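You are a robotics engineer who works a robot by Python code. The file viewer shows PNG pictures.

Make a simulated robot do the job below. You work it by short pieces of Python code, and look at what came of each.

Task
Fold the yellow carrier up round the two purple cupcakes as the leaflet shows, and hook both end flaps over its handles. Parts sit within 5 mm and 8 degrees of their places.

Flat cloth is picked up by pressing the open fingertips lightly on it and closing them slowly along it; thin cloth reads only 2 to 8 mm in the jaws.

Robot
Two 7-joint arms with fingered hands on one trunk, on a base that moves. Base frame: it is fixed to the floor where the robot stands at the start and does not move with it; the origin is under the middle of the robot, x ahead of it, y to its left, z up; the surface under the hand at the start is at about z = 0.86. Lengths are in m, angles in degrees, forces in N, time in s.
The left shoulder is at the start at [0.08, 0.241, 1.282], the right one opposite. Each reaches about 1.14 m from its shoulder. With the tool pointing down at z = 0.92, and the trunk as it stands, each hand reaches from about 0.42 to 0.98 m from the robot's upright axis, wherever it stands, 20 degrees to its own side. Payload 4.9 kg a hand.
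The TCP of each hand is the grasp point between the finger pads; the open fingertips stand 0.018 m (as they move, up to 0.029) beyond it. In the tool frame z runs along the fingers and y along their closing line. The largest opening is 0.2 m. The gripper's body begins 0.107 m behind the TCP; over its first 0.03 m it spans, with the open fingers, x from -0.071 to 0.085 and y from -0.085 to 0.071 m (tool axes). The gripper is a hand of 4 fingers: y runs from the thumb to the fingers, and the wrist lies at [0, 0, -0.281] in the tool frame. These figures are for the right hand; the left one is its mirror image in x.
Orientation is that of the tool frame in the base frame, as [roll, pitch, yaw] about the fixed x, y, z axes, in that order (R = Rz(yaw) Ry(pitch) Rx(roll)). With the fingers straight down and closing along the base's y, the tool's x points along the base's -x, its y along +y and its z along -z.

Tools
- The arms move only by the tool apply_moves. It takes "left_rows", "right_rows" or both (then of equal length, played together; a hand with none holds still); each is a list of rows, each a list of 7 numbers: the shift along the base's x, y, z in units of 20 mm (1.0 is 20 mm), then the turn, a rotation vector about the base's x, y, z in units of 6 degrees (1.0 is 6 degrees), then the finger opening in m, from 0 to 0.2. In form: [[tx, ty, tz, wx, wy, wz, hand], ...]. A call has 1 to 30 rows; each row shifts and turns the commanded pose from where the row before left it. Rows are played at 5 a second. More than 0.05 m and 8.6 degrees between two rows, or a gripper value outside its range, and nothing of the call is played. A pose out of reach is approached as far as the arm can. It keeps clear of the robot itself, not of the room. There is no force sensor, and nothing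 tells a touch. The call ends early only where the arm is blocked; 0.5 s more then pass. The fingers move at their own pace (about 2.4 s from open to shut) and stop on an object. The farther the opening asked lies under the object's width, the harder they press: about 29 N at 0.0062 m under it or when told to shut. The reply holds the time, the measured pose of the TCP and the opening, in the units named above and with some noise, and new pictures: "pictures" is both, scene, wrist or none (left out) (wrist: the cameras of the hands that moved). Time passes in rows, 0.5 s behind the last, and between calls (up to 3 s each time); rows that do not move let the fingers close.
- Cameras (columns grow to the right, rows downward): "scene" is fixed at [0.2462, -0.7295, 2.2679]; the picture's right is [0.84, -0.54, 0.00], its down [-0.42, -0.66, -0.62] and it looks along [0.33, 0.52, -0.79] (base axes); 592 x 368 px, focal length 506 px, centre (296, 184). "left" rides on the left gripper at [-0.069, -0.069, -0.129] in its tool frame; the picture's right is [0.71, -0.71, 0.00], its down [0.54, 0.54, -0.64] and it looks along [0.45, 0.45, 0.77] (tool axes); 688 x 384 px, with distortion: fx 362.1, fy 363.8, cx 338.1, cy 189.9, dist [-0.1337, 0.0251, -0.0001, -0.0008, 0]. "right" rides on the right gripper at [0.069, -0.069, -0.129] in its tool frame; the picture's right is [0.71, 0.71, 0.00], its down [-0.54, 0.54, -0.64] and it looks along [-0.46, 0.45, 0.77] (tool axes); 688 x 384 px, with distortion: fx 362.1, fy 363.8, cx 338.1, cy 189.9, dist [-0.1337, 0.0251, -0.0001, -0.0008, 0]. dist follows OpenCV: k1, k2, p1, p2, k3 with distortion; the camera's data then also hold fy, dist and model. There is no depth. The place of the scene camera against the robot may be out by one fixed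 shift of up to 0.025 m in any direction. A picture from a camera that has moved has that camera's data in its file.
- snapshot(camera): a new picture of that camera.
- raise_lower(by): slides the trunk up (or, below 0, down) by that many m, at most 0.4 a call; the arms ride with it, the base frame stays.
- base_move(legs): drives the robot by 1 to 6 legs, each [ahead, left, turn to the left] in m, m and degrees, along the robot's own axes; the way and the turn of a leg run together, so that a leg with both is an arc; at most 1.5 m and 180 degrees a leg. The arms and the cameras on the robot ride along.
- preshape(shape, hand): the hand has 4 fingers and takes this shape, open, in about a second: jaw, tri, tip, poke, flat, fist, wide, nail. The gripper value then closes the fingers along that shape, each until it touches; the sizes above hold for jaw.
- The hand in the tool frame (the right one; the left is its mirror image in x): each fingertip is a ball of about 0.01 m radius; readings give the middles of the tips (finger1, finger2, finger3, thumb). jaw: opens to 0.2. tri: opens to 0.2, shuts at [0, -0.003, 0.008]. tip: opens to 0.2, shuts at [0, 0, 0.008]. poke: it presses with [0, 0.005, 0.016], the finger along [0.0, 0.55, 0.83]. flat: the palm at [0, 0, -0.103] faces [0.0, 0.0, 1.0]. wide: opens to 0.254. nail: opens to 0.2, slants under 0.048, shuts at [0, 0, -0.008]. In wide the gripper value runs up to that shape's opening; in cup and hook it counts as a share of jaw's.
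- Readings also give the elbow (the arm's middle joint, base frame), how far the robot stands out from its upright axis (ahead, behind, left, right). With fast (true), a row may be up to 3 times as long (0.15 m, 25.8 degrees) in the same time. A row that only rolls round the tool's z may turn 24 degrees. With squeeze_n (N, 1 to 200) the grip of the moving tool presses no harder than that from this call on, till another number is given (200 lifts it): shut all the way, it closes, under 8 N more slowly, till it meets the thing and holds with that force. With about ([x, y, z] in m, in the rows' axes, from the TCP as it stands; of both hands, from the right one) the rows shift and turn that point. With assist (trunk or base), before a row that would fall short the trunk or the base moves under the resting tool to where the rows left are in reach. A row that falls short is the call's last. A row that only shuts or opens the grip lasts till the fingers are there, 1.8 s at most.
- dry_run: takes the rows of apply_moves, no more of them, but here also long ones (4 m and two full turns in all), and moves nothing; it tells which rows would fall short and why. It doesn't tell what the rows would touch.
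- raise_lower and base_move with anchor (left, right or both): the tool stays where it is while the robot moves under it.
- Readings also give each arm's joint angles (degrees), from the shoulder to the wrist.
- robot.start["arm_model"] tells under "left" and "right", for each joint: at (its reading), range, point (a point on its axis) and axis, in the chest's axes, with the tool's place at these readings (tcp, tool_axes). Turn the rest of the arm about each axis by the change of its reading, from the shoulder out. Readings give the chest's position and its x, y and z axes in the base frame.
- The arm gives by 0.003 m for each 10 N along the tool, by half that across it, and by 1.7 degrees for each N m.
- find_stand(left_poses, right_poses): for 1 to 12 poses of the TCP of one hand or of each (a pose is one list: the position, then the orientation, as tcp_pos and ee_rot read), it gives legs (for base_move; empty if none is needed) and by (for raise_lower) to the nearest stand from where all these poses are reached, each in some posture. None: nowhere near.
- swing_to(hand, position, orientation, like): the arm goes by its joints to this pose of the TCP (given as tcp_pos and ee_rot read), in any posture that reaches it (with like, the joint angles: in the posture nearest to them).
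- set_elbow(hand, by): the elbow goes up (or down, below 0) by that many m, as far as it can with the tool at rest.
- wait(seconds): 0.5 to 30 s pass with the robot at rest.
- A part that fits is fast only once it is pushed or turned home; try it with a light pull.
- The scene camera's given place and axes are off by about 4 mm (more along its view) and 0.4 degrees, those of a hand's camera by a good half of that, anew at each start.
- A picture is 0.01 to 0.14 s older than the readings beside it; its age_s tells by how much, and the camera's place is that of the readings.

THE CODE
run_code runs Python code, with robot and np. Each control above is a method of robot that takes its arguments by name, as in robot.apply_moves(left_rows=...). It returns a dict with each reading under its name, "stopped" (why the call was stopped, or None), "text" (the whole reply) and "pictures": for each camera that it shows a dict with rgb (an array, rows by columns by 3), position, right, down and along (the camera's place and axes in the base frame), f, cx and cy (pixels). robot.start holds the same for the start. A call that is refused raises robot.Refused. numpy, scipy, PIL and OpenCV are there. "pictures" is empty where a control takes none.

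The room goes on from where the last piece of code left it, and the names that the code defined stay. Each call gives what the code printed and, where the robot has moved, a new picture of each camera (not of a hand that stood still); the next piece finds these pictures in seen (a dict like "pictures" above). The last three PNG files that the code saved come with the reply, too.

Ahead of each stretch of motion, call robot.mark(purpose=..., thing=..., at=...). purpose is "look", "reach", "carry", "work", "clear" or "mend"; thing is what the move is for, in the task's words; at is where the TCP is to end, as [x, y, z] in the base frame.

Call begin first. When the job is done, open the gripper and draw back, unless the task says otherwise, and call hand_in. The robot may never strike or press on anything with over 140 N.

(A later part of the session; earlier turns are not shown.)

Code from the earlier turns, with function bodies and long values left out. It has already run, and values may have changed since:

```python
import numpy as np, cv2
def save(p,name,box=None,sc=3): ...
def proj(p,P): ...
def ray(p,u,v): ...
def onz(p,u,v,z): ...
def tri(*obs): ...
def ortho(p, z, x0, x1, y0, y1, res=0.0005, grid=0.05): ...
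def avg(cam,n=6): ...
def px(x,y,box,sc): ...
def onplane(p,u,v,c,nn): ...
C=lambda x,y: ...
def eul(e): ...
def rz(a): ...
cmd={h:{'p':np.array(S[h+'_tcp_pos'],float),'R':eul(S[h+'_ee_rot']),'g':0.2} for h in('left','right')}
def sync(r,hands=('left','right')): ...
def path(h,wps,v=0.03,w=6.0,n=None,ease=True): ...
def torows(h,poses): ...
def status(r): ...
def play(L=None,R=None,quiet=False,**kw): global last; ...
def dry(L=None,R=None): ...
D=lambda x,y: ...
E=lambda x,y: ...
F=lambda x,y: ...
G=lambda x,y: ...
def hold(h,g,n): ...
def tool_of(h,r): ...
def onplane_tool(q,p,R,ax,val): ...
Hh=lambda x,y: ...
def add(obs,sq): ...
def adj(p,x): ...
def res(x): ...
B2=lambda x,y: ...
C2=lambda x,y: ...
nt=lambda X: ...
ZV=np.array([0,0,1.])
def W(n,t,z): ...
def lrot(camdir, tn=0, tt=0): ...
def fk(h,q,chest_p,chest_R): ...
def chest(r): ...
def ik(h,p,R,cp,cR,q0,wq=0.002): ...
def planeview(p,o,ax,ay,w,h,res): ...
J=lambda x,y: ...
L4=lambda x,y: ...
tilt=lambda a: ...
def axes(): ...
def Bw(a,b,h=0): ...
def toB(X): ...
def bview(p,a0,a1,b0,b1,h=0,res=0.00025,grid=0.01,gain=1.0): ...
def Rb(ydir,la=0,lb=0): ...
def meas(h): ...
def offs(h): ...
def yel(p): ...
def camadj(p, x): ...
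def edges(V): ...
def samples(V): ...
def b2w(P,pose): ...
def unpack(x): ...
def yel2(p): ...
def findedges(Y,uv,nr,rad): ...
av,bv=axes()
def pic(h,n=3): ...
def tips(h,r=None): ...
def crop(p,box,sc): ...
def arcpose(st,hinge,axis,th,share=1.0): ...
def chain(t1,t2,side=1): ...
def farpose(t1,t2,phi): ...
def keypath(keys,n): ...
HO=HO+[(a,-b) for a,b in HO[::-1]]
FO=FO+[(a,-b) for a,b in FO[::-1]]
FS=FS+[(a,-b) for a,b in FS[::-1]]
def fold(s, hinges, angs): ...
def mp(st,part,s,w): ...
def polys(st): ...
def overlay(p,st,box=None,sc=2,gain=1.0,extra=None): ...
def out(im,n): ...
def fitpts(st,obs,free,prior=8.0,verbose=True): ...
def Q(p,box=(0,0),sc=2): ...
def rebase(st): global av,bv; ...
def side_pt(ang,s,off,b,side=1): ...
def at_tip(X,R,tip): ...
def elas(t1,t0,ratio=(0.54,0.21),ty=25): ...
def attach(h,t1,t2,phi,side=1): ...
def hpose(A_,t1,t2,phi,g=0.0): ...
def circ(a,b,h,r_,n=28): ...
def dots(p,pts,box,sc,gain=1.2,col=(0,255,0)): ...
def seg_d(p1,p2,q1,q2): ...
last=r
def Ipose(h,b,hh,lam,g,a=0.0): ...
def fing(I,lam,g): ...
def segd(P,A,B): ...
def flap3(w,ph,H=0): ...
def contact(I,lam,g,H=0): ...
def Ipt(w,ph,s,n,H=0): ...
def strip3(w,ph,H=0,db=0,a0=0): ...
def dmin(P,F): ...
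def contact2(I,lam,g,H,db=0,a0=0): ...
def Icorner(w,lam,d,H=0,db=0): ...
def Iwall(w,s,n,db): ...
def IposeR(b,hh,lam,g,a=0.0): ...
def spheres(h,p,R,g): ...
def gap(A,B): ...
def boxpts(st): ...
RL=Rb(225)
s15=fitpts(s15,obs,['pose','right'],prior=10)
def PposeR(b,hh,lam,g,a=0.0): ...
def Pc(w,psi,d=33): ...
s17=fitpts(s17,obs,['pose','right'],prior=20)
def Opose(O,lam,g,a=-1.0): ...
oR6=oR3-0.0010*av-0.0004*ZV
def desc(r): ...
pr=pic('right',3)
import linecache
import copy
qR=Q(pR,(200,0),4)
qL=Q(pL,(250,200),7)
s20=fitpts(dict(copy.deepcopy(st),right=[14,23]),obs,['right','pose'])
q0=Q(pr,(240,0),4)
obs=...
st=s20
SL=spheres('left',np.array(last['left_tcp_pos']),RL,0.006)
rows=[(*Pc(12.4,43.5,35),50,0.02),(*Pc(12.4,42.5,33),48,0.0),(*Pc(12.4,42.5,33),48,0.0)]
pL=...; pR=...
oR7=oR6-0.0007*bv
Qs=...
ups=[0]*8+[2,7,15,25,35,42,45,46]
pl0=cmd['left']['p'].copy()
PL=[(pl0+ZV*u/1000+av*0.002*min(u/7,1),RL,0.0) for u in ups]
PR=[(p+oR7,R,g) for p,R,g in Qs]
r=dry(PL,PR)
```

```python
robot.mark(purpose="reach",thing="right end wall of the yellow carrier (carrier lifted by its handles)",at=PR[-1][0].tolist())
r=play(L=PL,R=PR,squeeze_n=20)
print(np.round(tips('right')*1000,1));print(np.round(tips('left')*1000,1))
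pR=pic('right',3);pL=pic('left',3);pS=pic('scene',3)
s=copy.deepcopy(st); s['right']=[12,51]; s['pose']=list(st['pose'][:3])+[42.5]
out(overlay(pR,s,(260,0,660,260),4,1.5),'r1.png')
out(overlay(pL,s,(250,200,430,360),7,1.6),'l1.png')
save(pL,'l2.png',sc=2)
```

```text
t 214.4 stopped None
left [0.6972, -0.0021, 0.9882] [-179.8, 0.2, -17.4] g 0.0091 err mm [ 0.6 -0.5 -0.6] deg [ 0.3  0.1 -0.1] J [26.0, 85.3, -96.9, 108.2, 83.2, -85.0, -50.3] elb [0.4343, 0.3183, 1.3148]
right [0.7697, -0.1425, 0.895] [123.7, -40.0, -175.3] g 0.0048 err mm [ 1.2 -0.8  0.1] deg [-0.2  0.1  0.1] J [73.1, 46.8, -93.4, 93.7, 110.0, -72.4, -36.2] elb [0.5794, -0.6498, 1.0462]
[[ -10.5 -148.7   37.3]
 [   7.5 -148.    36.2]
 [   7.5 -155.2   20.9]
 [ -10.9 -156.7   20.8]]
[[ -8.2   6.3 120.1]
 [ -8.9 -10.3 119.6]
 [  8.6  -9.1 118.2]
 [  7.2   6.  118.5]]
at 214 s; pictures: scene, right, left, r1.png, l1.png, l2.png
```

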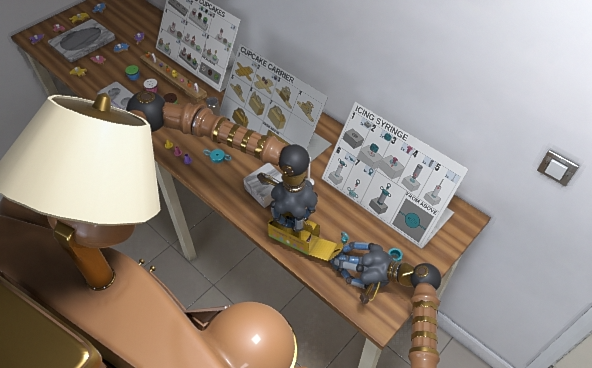

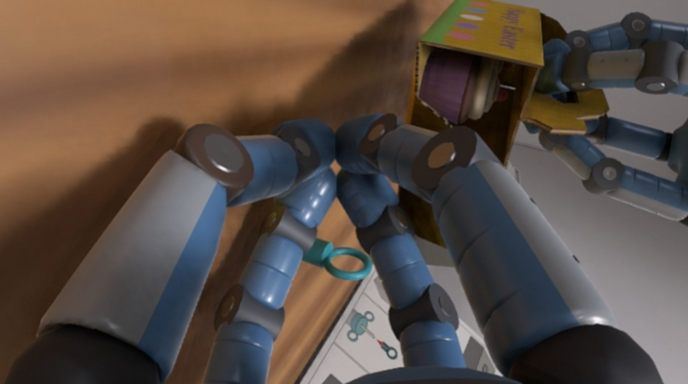

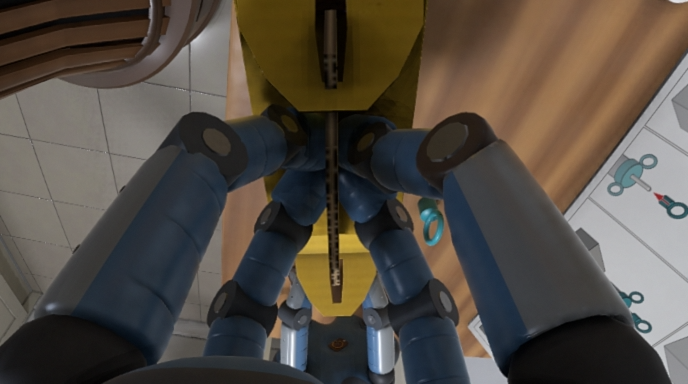

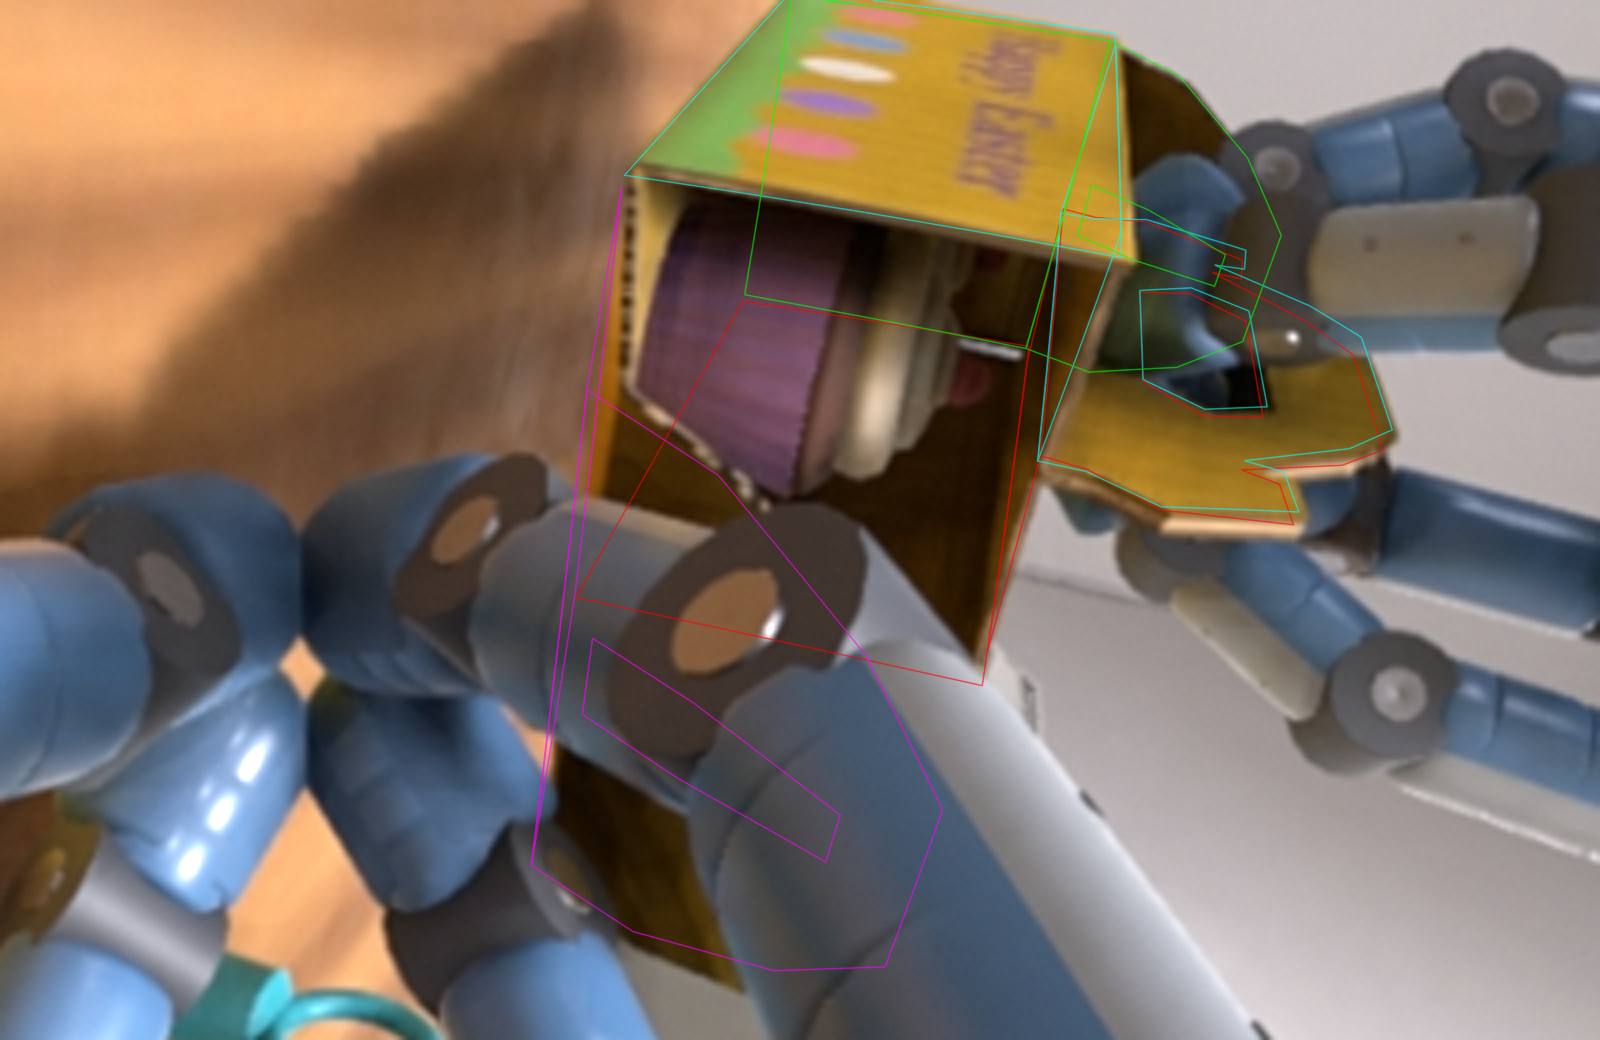

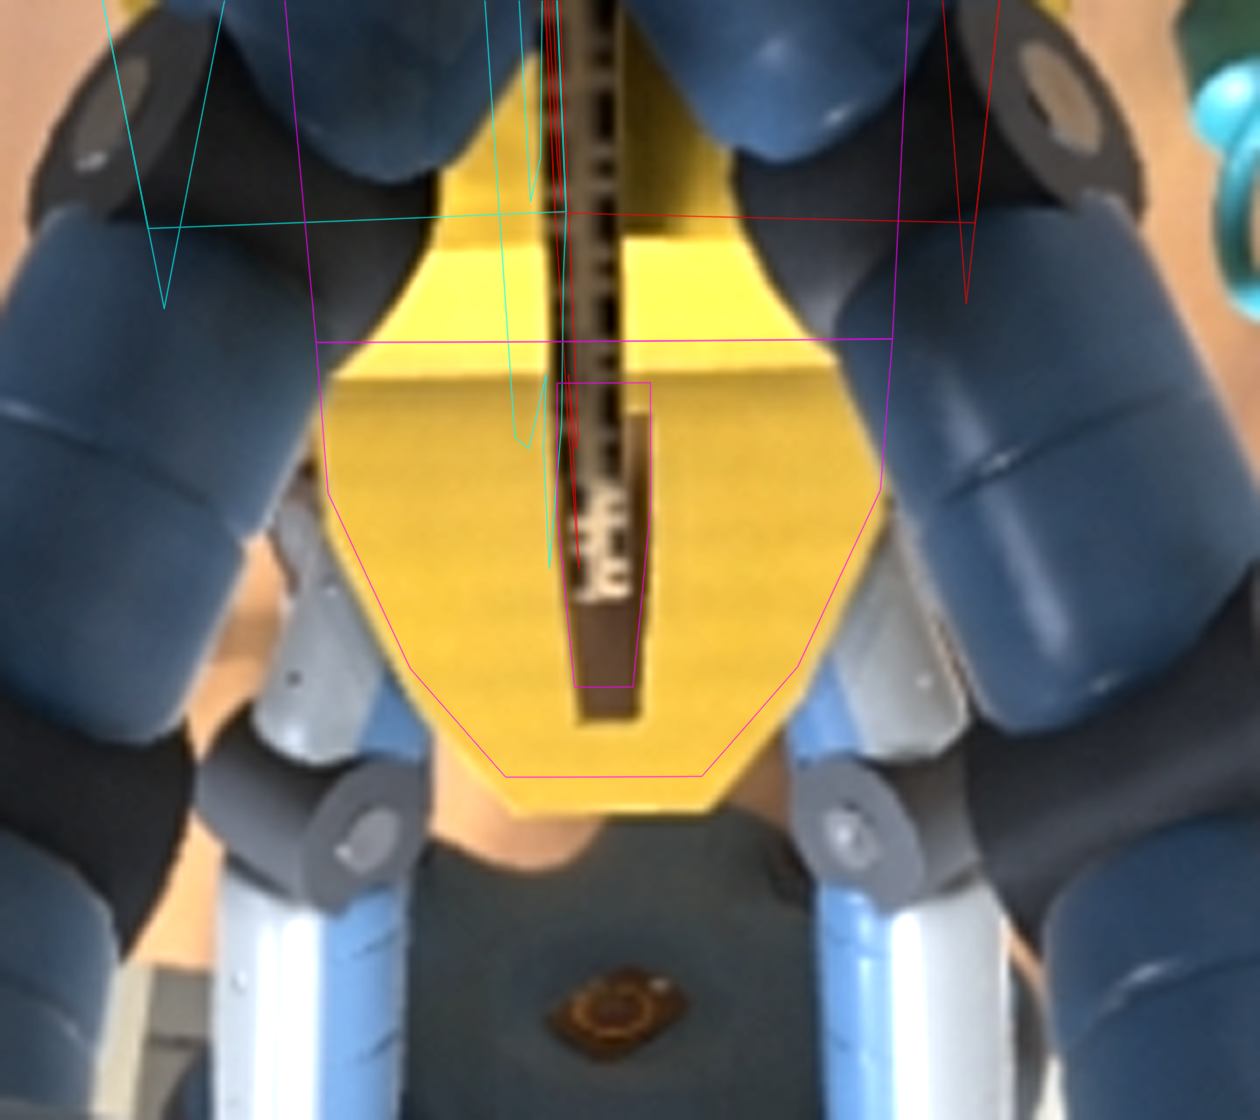

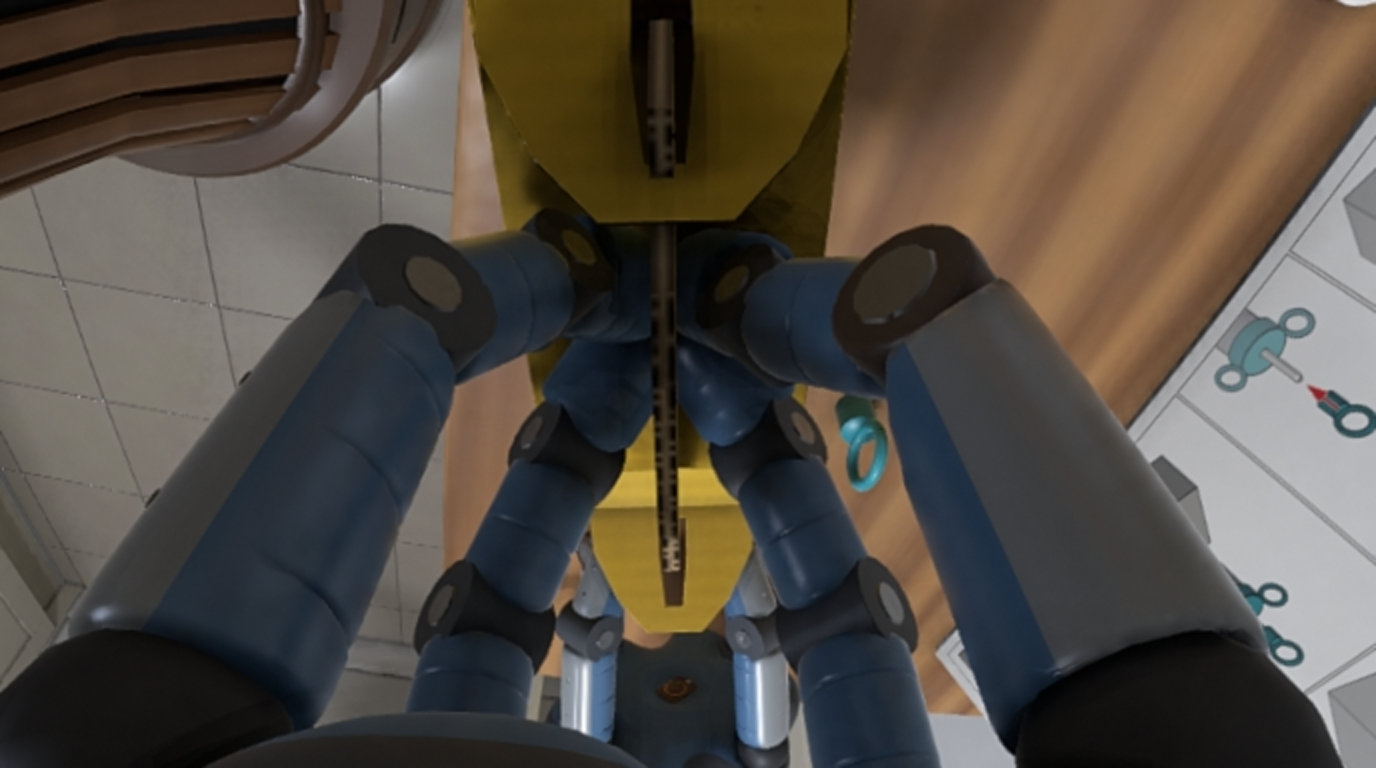

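```python
qR=Q(pR,(260,0),4); qL=Q(pL,(250,200),7)
obs=[(qR(628,390),'right',137,-34.2),(qR(634,170),'near',35.5,-70),(qR(1132,257),'near',102,-70),(qR(1118,42),'near',102,70),(qR(984,670),'far',102,-70),(qR(1048,468),'near',137,-60),(qR(1165,522),'near',154,-60),(qR(1300,526),'near',174.5,-57.8),
(qL(605,373),'right',137,0),(qL(609,722),'right',177,0),(qL(518,814),'right',186.9,-11),(qL(710,811),'right',186.9,11),(qL(325,535),'right',154.9,-32.1),(qL(885,520),'right',154.9,32.1)]
print(HO)
obs=[o for o in obs if o[2]!=154]
s22=fitpts(s,obs,['right','pose','near','far'])
out(overlay(pR,s22,(260,0,660,260),4,1.5),'r1.png')
out(overlay(pL,s22,(250,200,430,360),7,1.6),'l1.png')
print([(toB(mp(s22,'right',x,0))*1000).round(1) for x in(71,137,177,187)])
for sd in('far','near'): print(sd,[ (toB(mp(s22,sd,x,-60))*1000).round(1) for x in(35.5,102,137,174.5)])
```

```text
[(137, 60), (144, 60), (154.7, 66), (174.5, 57.8), (173.4, 45.5), (167.6, 44.5), (184.6, 31.4), (192.7, 20.1), (192.7, -20.1), (184.6, -31.4), (167.6, -44.5), (173.4, -45.5), (174.5, -57.8), (154.7, -66), (144, -60), (137, -60)]
{'pose': [-1.7, -0.3, 0.6, 43.6], 'far': [95.2, 90.4, -96.7], 'near': [89.6, 92.9, -90.2], 'left': [89.6, 39.9], 'right': [15.1, 41.6]} res [1.6 2.  1.1 1.2 2.3 0.7 0.6 0.7 0.7 1.6 1.2 1.6 0.4]
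[array([ -0.9, -71.3,  42.7]), array([  -0.3, -135. ,   59.9]), array([-1.00e-01, -1.57e+02,  9.33e+01]), array([   0. , -162.5,  101.7])]
far [array([ 34.4, -59.9,  42.7]), array([ 28.4, -60. , 108.9]), array([ -6.4, -60.4, 105.5]), array([ -5.7, -60.4, 143. ])]
near [array([-36.5, -60.7,  42.7]), array([-37.1, -60.7, 109.2]), array([ -2.1, -60.3, 107.7]), array([ -0.7, -60.3, 145.2])]
at 214 s; pictures: r1.png, l1.png
```

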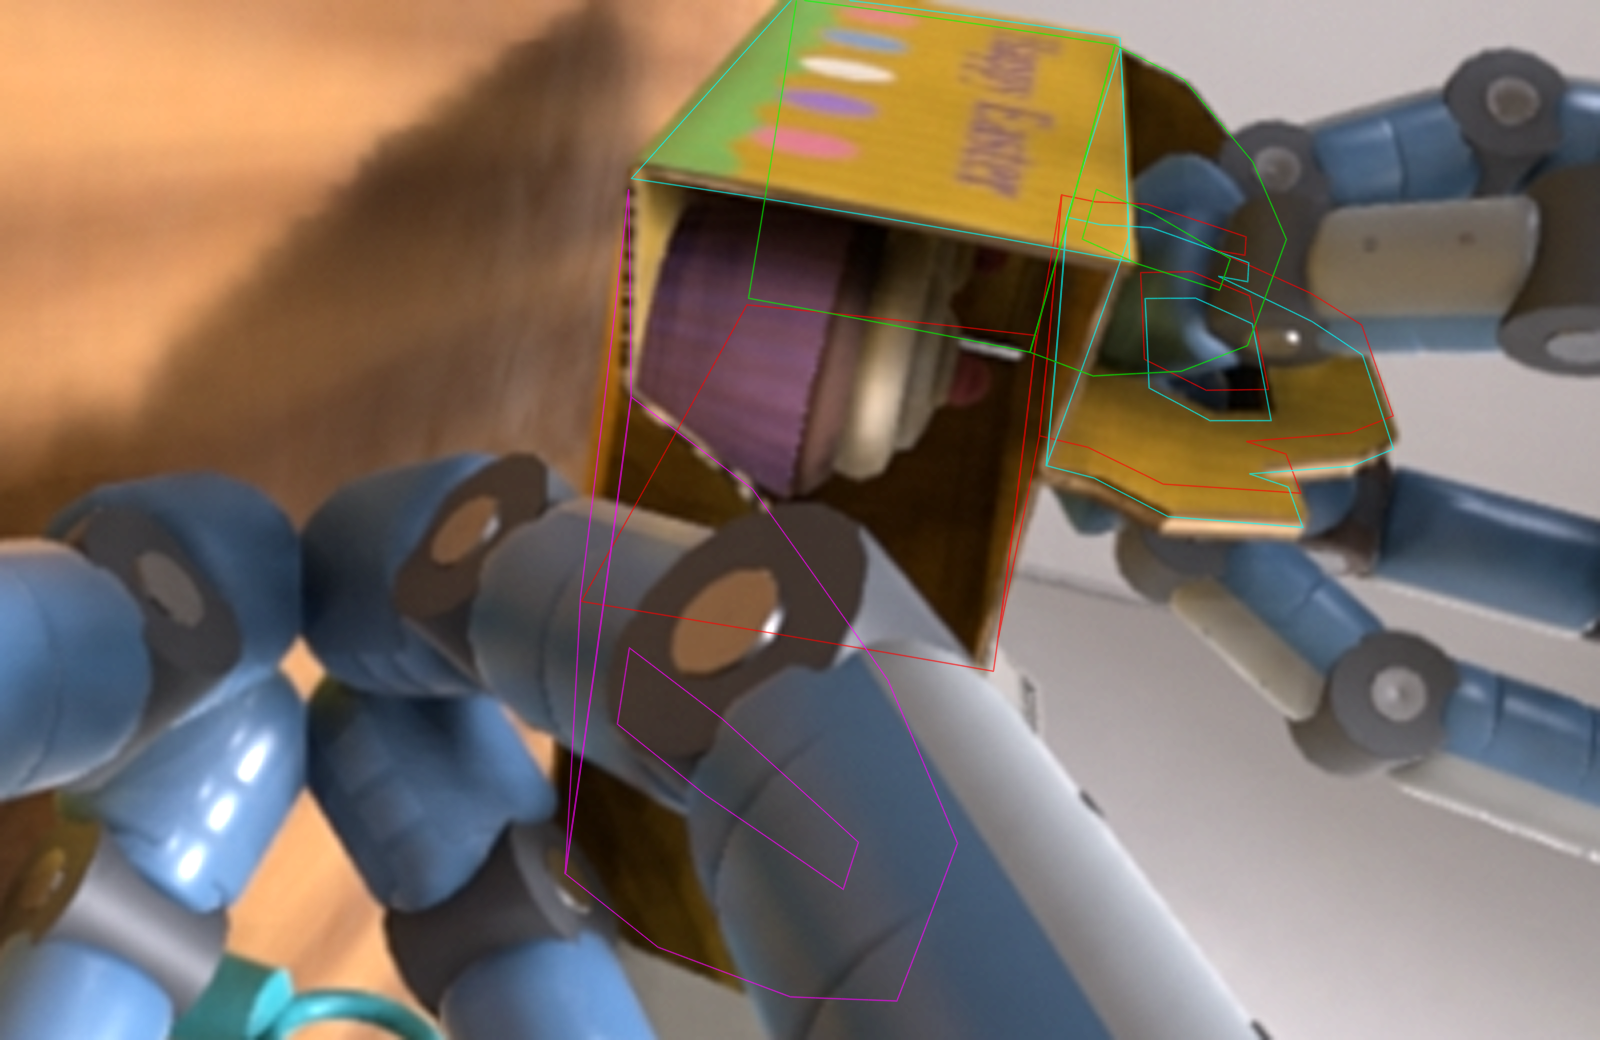

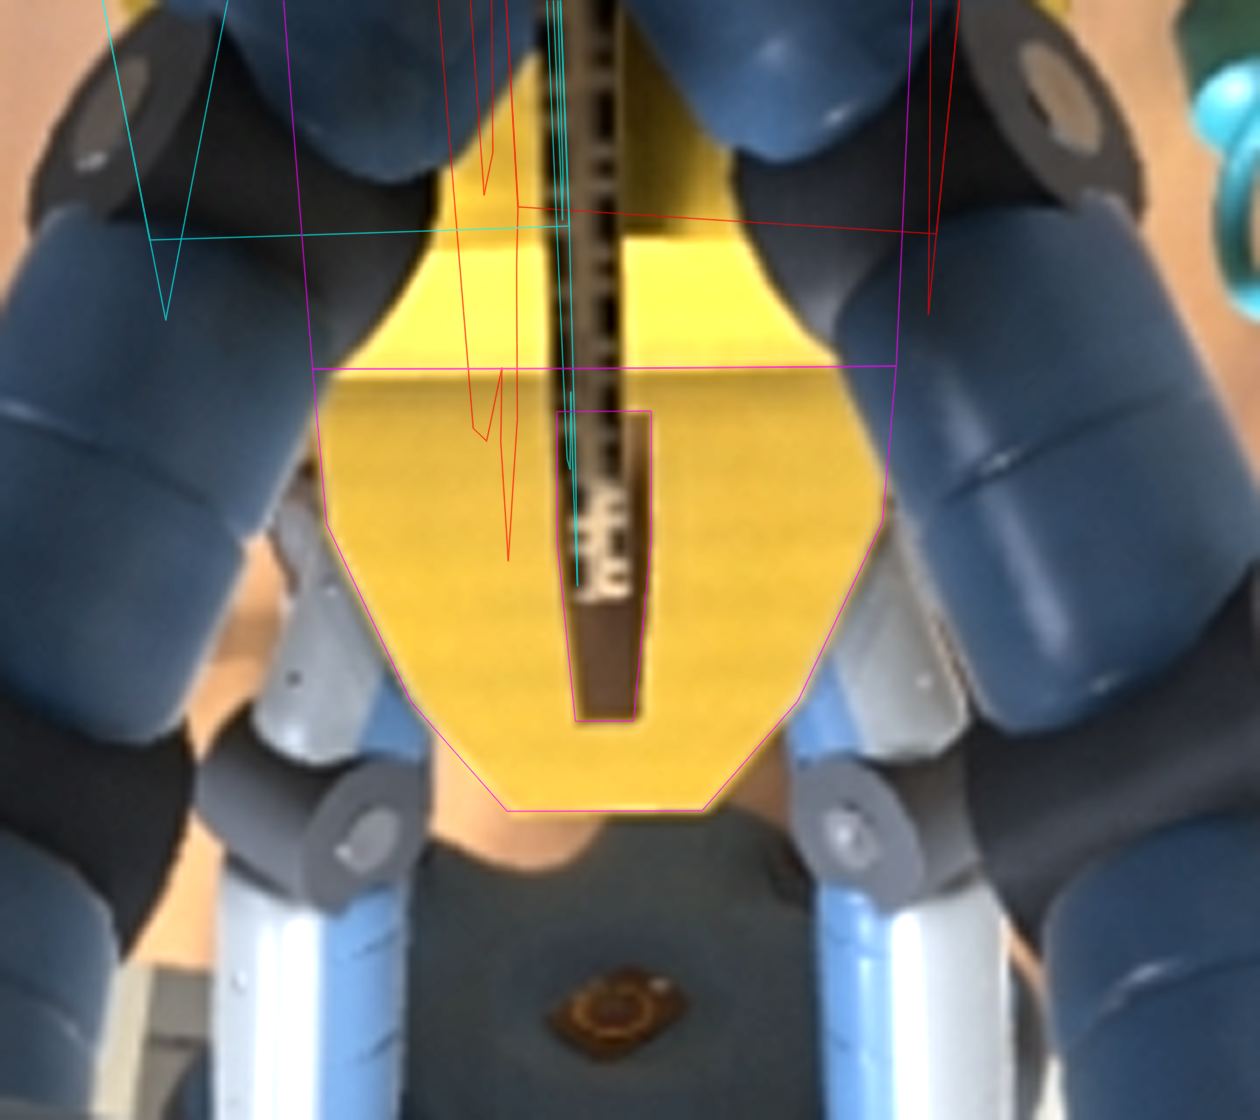

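```python
st=copy.deepcopy(s22); st['far']=[91,91.5,-93]; st['near']=[89.6,92.9,-92]
pLtop=cmd['left']['p'].copy(); PL=[];PR=[]
seq=[(0,(143.5,38)),(1,(139.5,40.5)),(5,19),(11,25),(18,32),(25,39),(32,45.5),(38,51.5),(42.5,57),(45,62),(46,66.5),(46,70.5),(46,74),(46,76.7),(46,78)]
for i,(dr,w) in enumerate(seq):
    H=max(43.6-dr,0)
    if isinstance(w,tuple): I=np.array(w); lam=65; w=15
    else:
        lam=np.interp(w,[0,35,68,92],[65,65,56,51])
        I=Icorner(w,lam,13,H,0.3)+np.interp(w,[0,62],[0,0.5])*np.array([-0.9,0.4]) if w<=63 else Iwall(w,np.interp(w,[65,92],[124.3,126.5]),10.5,0.3)
    q=IposeR(-I[0],I[1],lam,0.004,0.0); PR.append((q[0]+oR6,q[1],0.004))
    PL.append((pLtop-dr/1000*ZV-av*0.002*np.clip((i-9)/3,0,1),RL,0.0))
    print(dr,w,I.round(1),contact2(I,lam,4,H,0.3,0),round(gap(spheres('left',*PL[-1]),spheres('right',*PR[-1]))*1000))
r=dry(PL,PR)
```

```text
0 15 [143.5  38. ] (4.5, 137.0, 0.2, 53) 129
1 15 [139.5  40.5] (11.5, 137.0, 0.42, 46) 124
5 19 [136.2  42.5] (19.0, 137.0, 0.54, 37) 118
11 25 [133.6  42.9] (25.0, 137.0, 0.54, 31) 113
18 32 [129.7  43. ] (32.0, 137.0, 0.54, 24) 106
25 39 [125.3  42.7] (39.0, 137.0, 0.54, 19) 99
32 45.5 [120.7  41.3] (45.5, 137.0, 0.54, 14) 92
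38 51.5 [116.  40.] (51.5, 137.0, 0.54, 10) 85
42.5 57 [111.2  39.3] (57.0, 137.0, 0.54, 6) 79
45 62 [106.6  41.3] (62.0, 137.0, 0.54, 3) 72
46 66.5 [102.2  43.9] (66.5, 136.5, 0.5, 100) 66
46 70.5 [99.1 46.3] (70.5, 124.5, 0.0, 1) 62
46 74 [96.3 48.1] (74.0, 125.0, 0.0, 1) 58
46 76.7 [94.  49.5] (77.0, 125.0, 0.0, 1) 55
46 78 [92.9 50.1] (78.0, 125.5, 0.0, 1) 54
every row is in reach
left fingertips at the last pose, as now bent (base frame): [[0.683, 0.0, 0.936], [0.691, -0.015, 0.936], [0.706, -0.006, 0.935], [0.698, 0.007, 0.935]]
right fingertips at the last pose, as now bent (base frame): [[0.731, -0.087, 0.913], [0.747, -0.078, 0.912], [0.752, -0.087, 0.898], [0.736, -0.096, 0.898]]
at 214 s; pictures: scene
```

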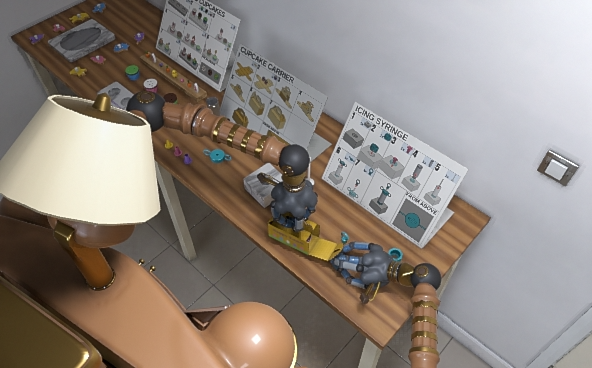

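```python
robot.mark(purpose="work",thing="right end wall of the yellow carrier: fold up",at=PR[-1][0].tolist())
r=play(L=PL,R=PR,squeeze_n=20)
print(np.round(tips('right')*1000,1));print(np.round(tips('left')*1000,1))
pR=pic('right',3);pL=pic('left',3)
s=copy.deepcopy(st); s['right']=[78,42]; s['pose']=list(st['pose'][:3])
out(np.clip(crop(pR,(200,0,600,260),4)*1.5,0,255).astype(np.uint8),'r2.png')
out(np.clip(crop(pL,(260,200,420,340),8)*1.9,0,255).astype(np.uint8),'l2.png')
out(overlay(pR,s,(200,0,600,260),4,1.5),'r1.png')
```

```text
t 217.9 stopped None
left [0.6964, -0.0036, 0.9447] [-179.5, -0.2, -17.5] g 0.0088 err mm [ 1.6 -1.   1.9] deg [ 0.4 -0.3 -0.2] J [25.8, 82.2, -99.9, 107.2, 78.9, -83.2, -50.2] elb [0.436, 0.3163, 1.2871]
right [0.7456, -0.0933, 0.9117] [135.9, -35.1, 177.4] g 0.0048 err mm [1.8 0.1 1.6] deg [-0.   0.2  0.2] J [67.6, 51.9, -95.2, 102.9, 99.3, -66.2, -20.5] elb [0.6204, -0.6443, 1.075]
[[  -9.   -93.2   51.9]
 [   9.   -92.7   50.6]
 [   9.  -102.6   36.9]
 [  -9.3 -104.2   37.2]]
[[ -9.9   5.2  75.8]
 [-11.5 -11.4  75.4]
 [  5.9 -10.8  74.9]
 [  5.8   5.   75.1]]
at 218 s; pictures: scene, right, left, r2.png, l2.png, r1.png
```

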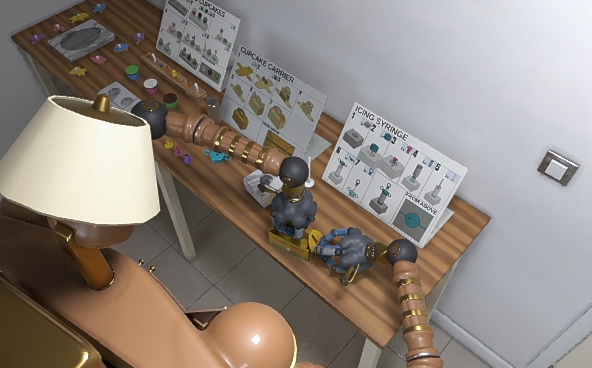

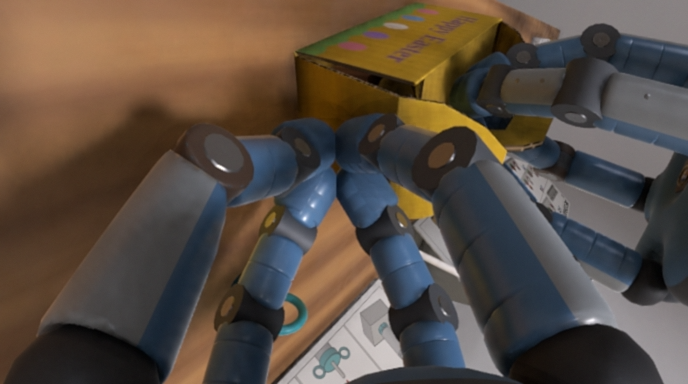

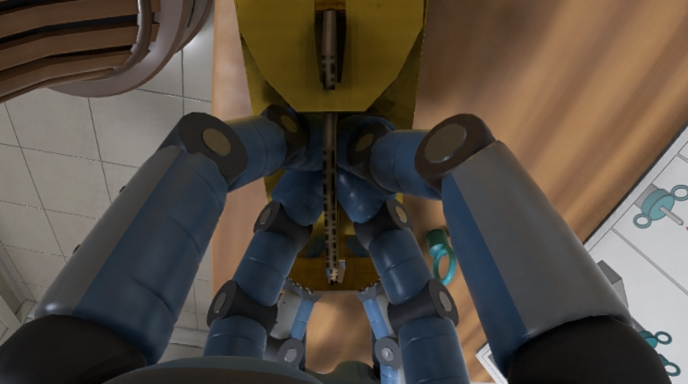

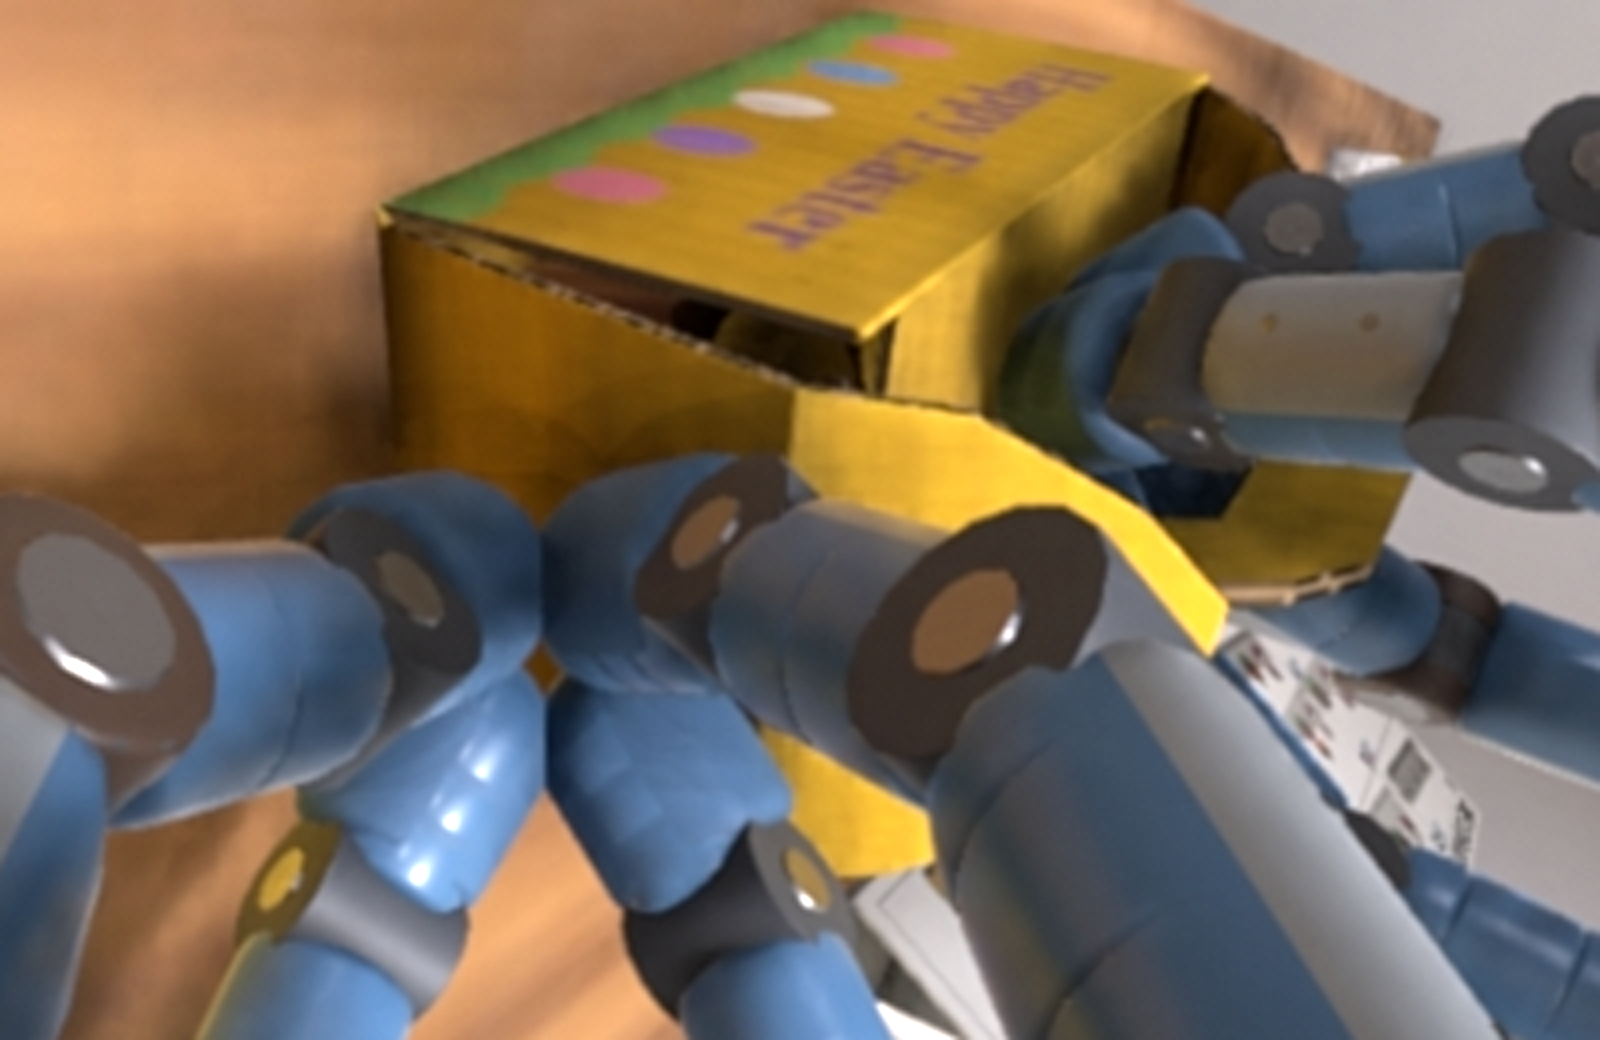

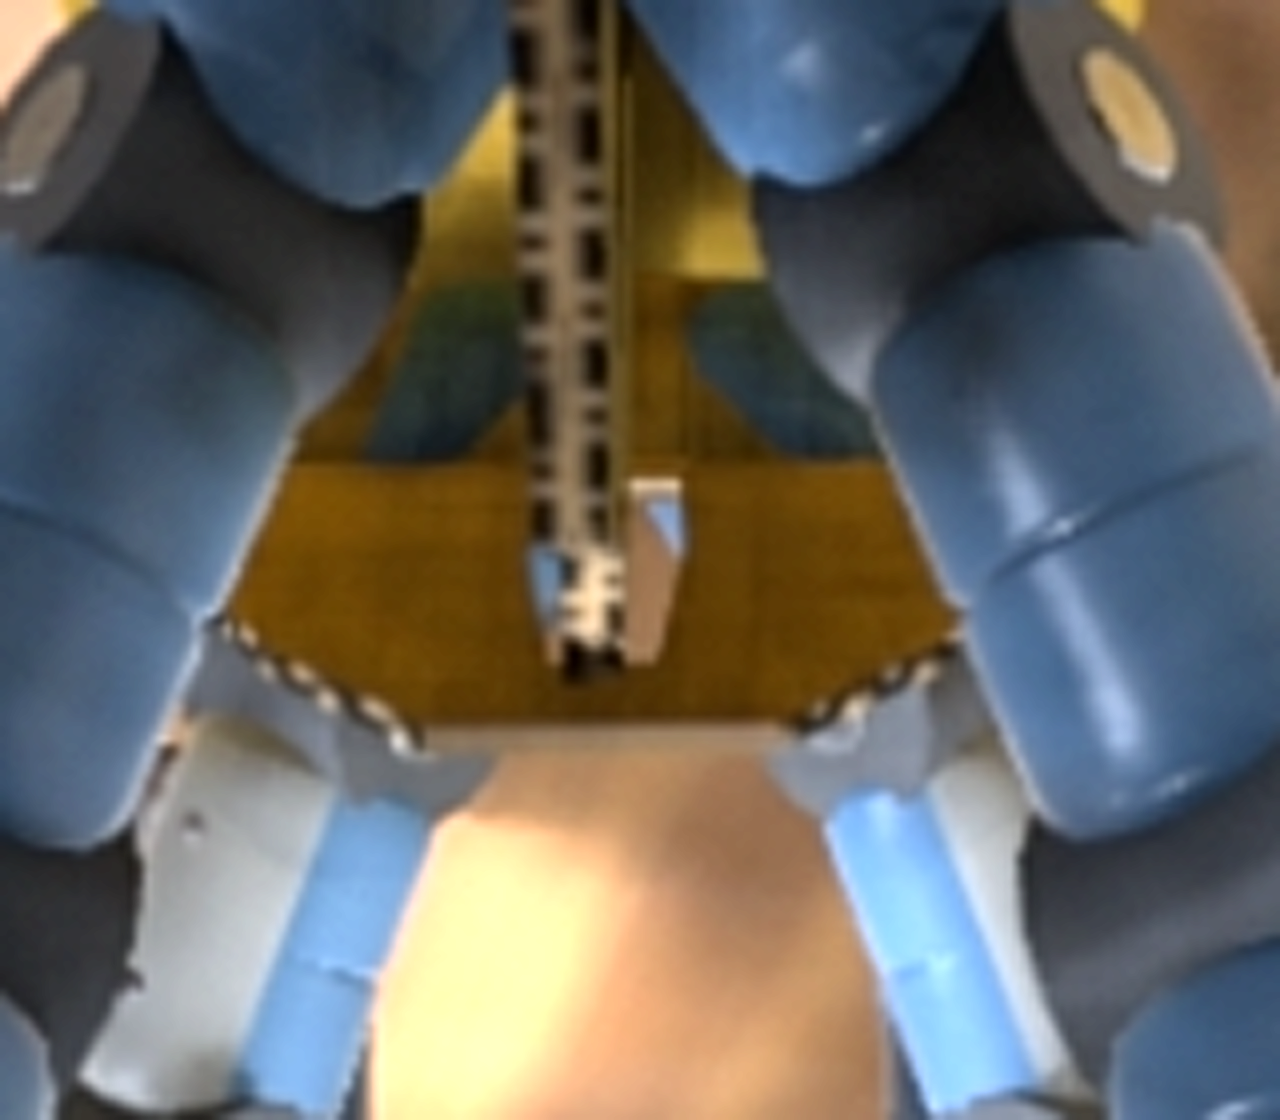

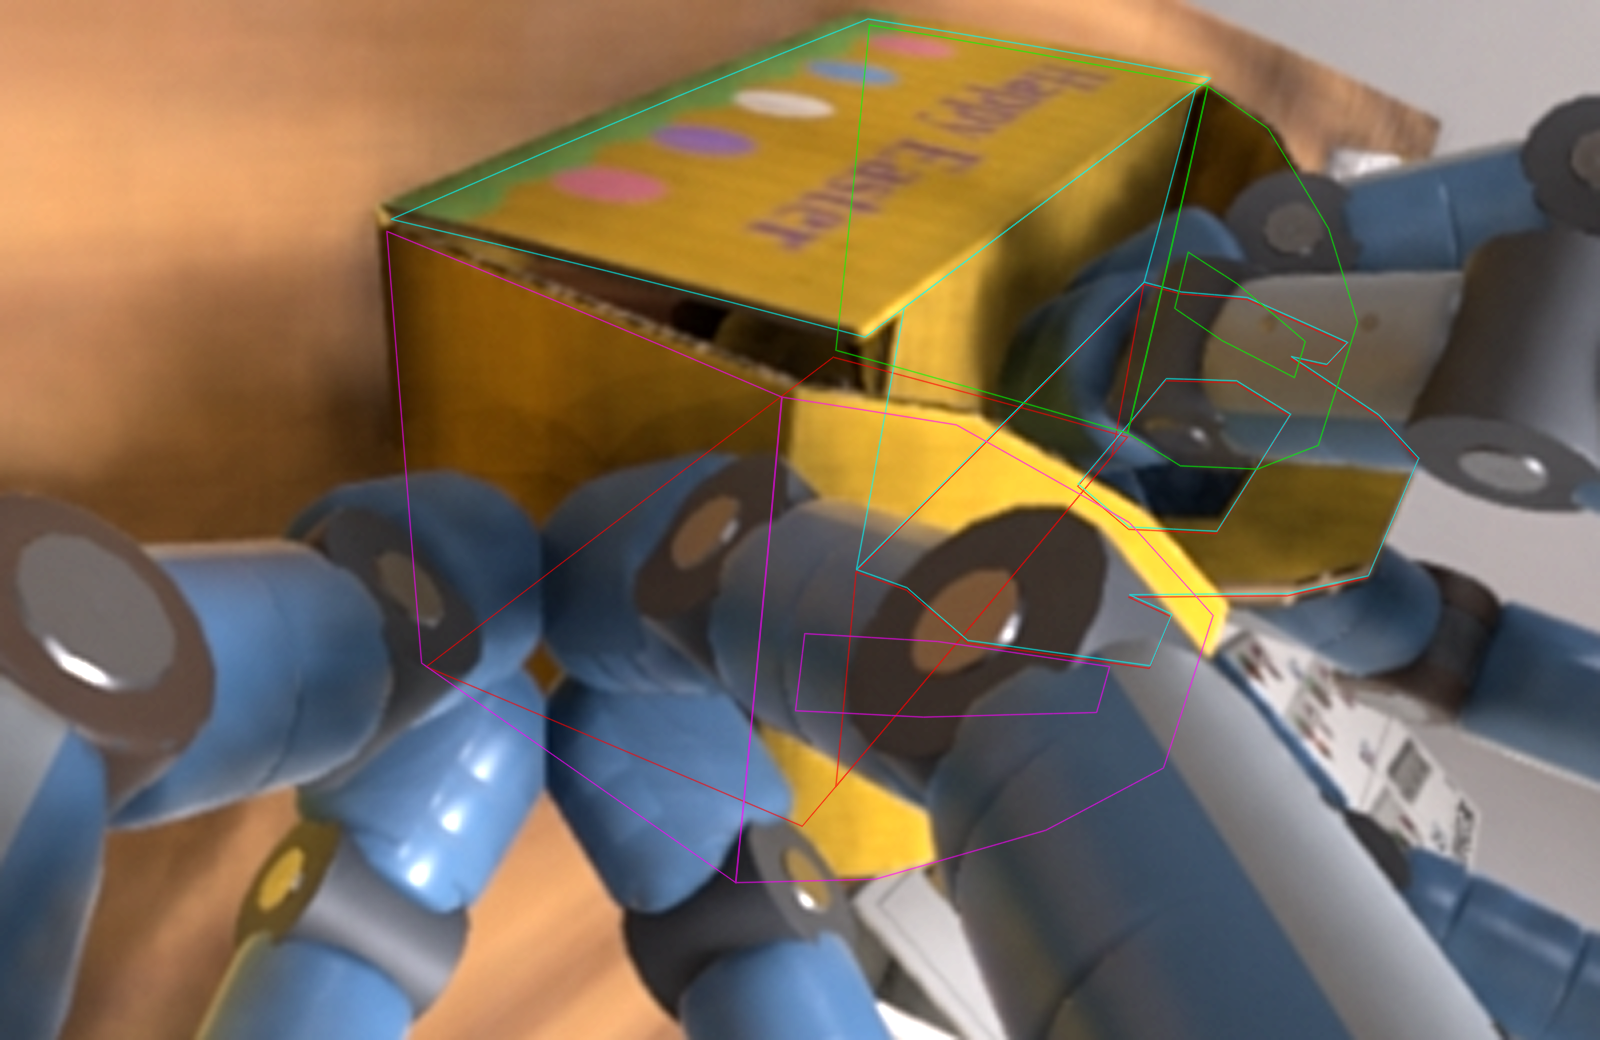

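```python
PR=[];PL=[]
pl0=cmd['left']['p'].copy()
for i,w in enumerate([79.5,82,85,88,90.7,92.7,93.8]):
    I=Iwall(w,np.interp(w,[65,92],[124.3,126.5]),10.5,0.3); lam=np.interp(w,[68,92],[56,51])
    q=IposeR(-I[0],I[1],lam,0.004,-0.5); PR.append((q[0]+oR6-0.0008*ZV,q[1],0.004)); PL.append((pl0+min(i+1,3)/3*(0.0003*av+0.0004*ZV),RL,0.0))
robot.mark(purpose="work",thing="right end flap: hook it over the handles",at=PR[-1][0].tolist())
r=play(L=PL,R=PR,squeeze_n=20)
print(I)
print(np.round(tips('right')*1000,1));print(np.round(tips('left')*1000,1))
pR=pic('right',3);pL=pic('left',3)
s['right']=[93,27]
out(np.clip(crop(pR,(270,20,520,220),6)*1.5,0,255).astype(np.uint8),'r2.png')
out(np.clip(crop(pL,(260,200,420,340),8)*1.9,0,255).astype(np.uint8),'l2.png')
out(overlay(pR,s,(270,20,520,220),6,1.5),'r1.png')
```

```text
t 220.5 stopped None
left [0.6961, -0.0035, 0.9447] [-179.5, -0.2, -17.5] g 0.0088 err mm [ 1.  -1.1  1.5] deg [ 0.4 -0.3 -0.2] J [25.7, 82.8, -100.3, 107.2, 79.3, -82.6, -50.1] elb [0.4358, 0.316, 1.2928]
right [0.7369, -0.0802, 0.9158] [138.9, -33.5, 175.7] g 0.0042 err mm [0.4 0.5 0.8] deg [-0.   0.2  0.2] J [65.4, 54.1, -95.9, 105.2, 96.6, -64.4, -15.5] elb [0.638, -0.6408, 1.0864]
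[78.09871394 55.17385744]
[[-10.6 -77.5  55.4]
 [  7.4 -76.5  55.1]
 [  7.5 -88.1  40.2]
 [-10.9 -89.1  41.2]]
[[-10.1   5.5  75.8]
 [-11.7 -11.2  75.4]
 [  5.7 -10.6  74.9]
 [  5.6   5.3  75.1]]
at 221 s; pictures: scene, right, r2.png, l2.png, r1.png
```

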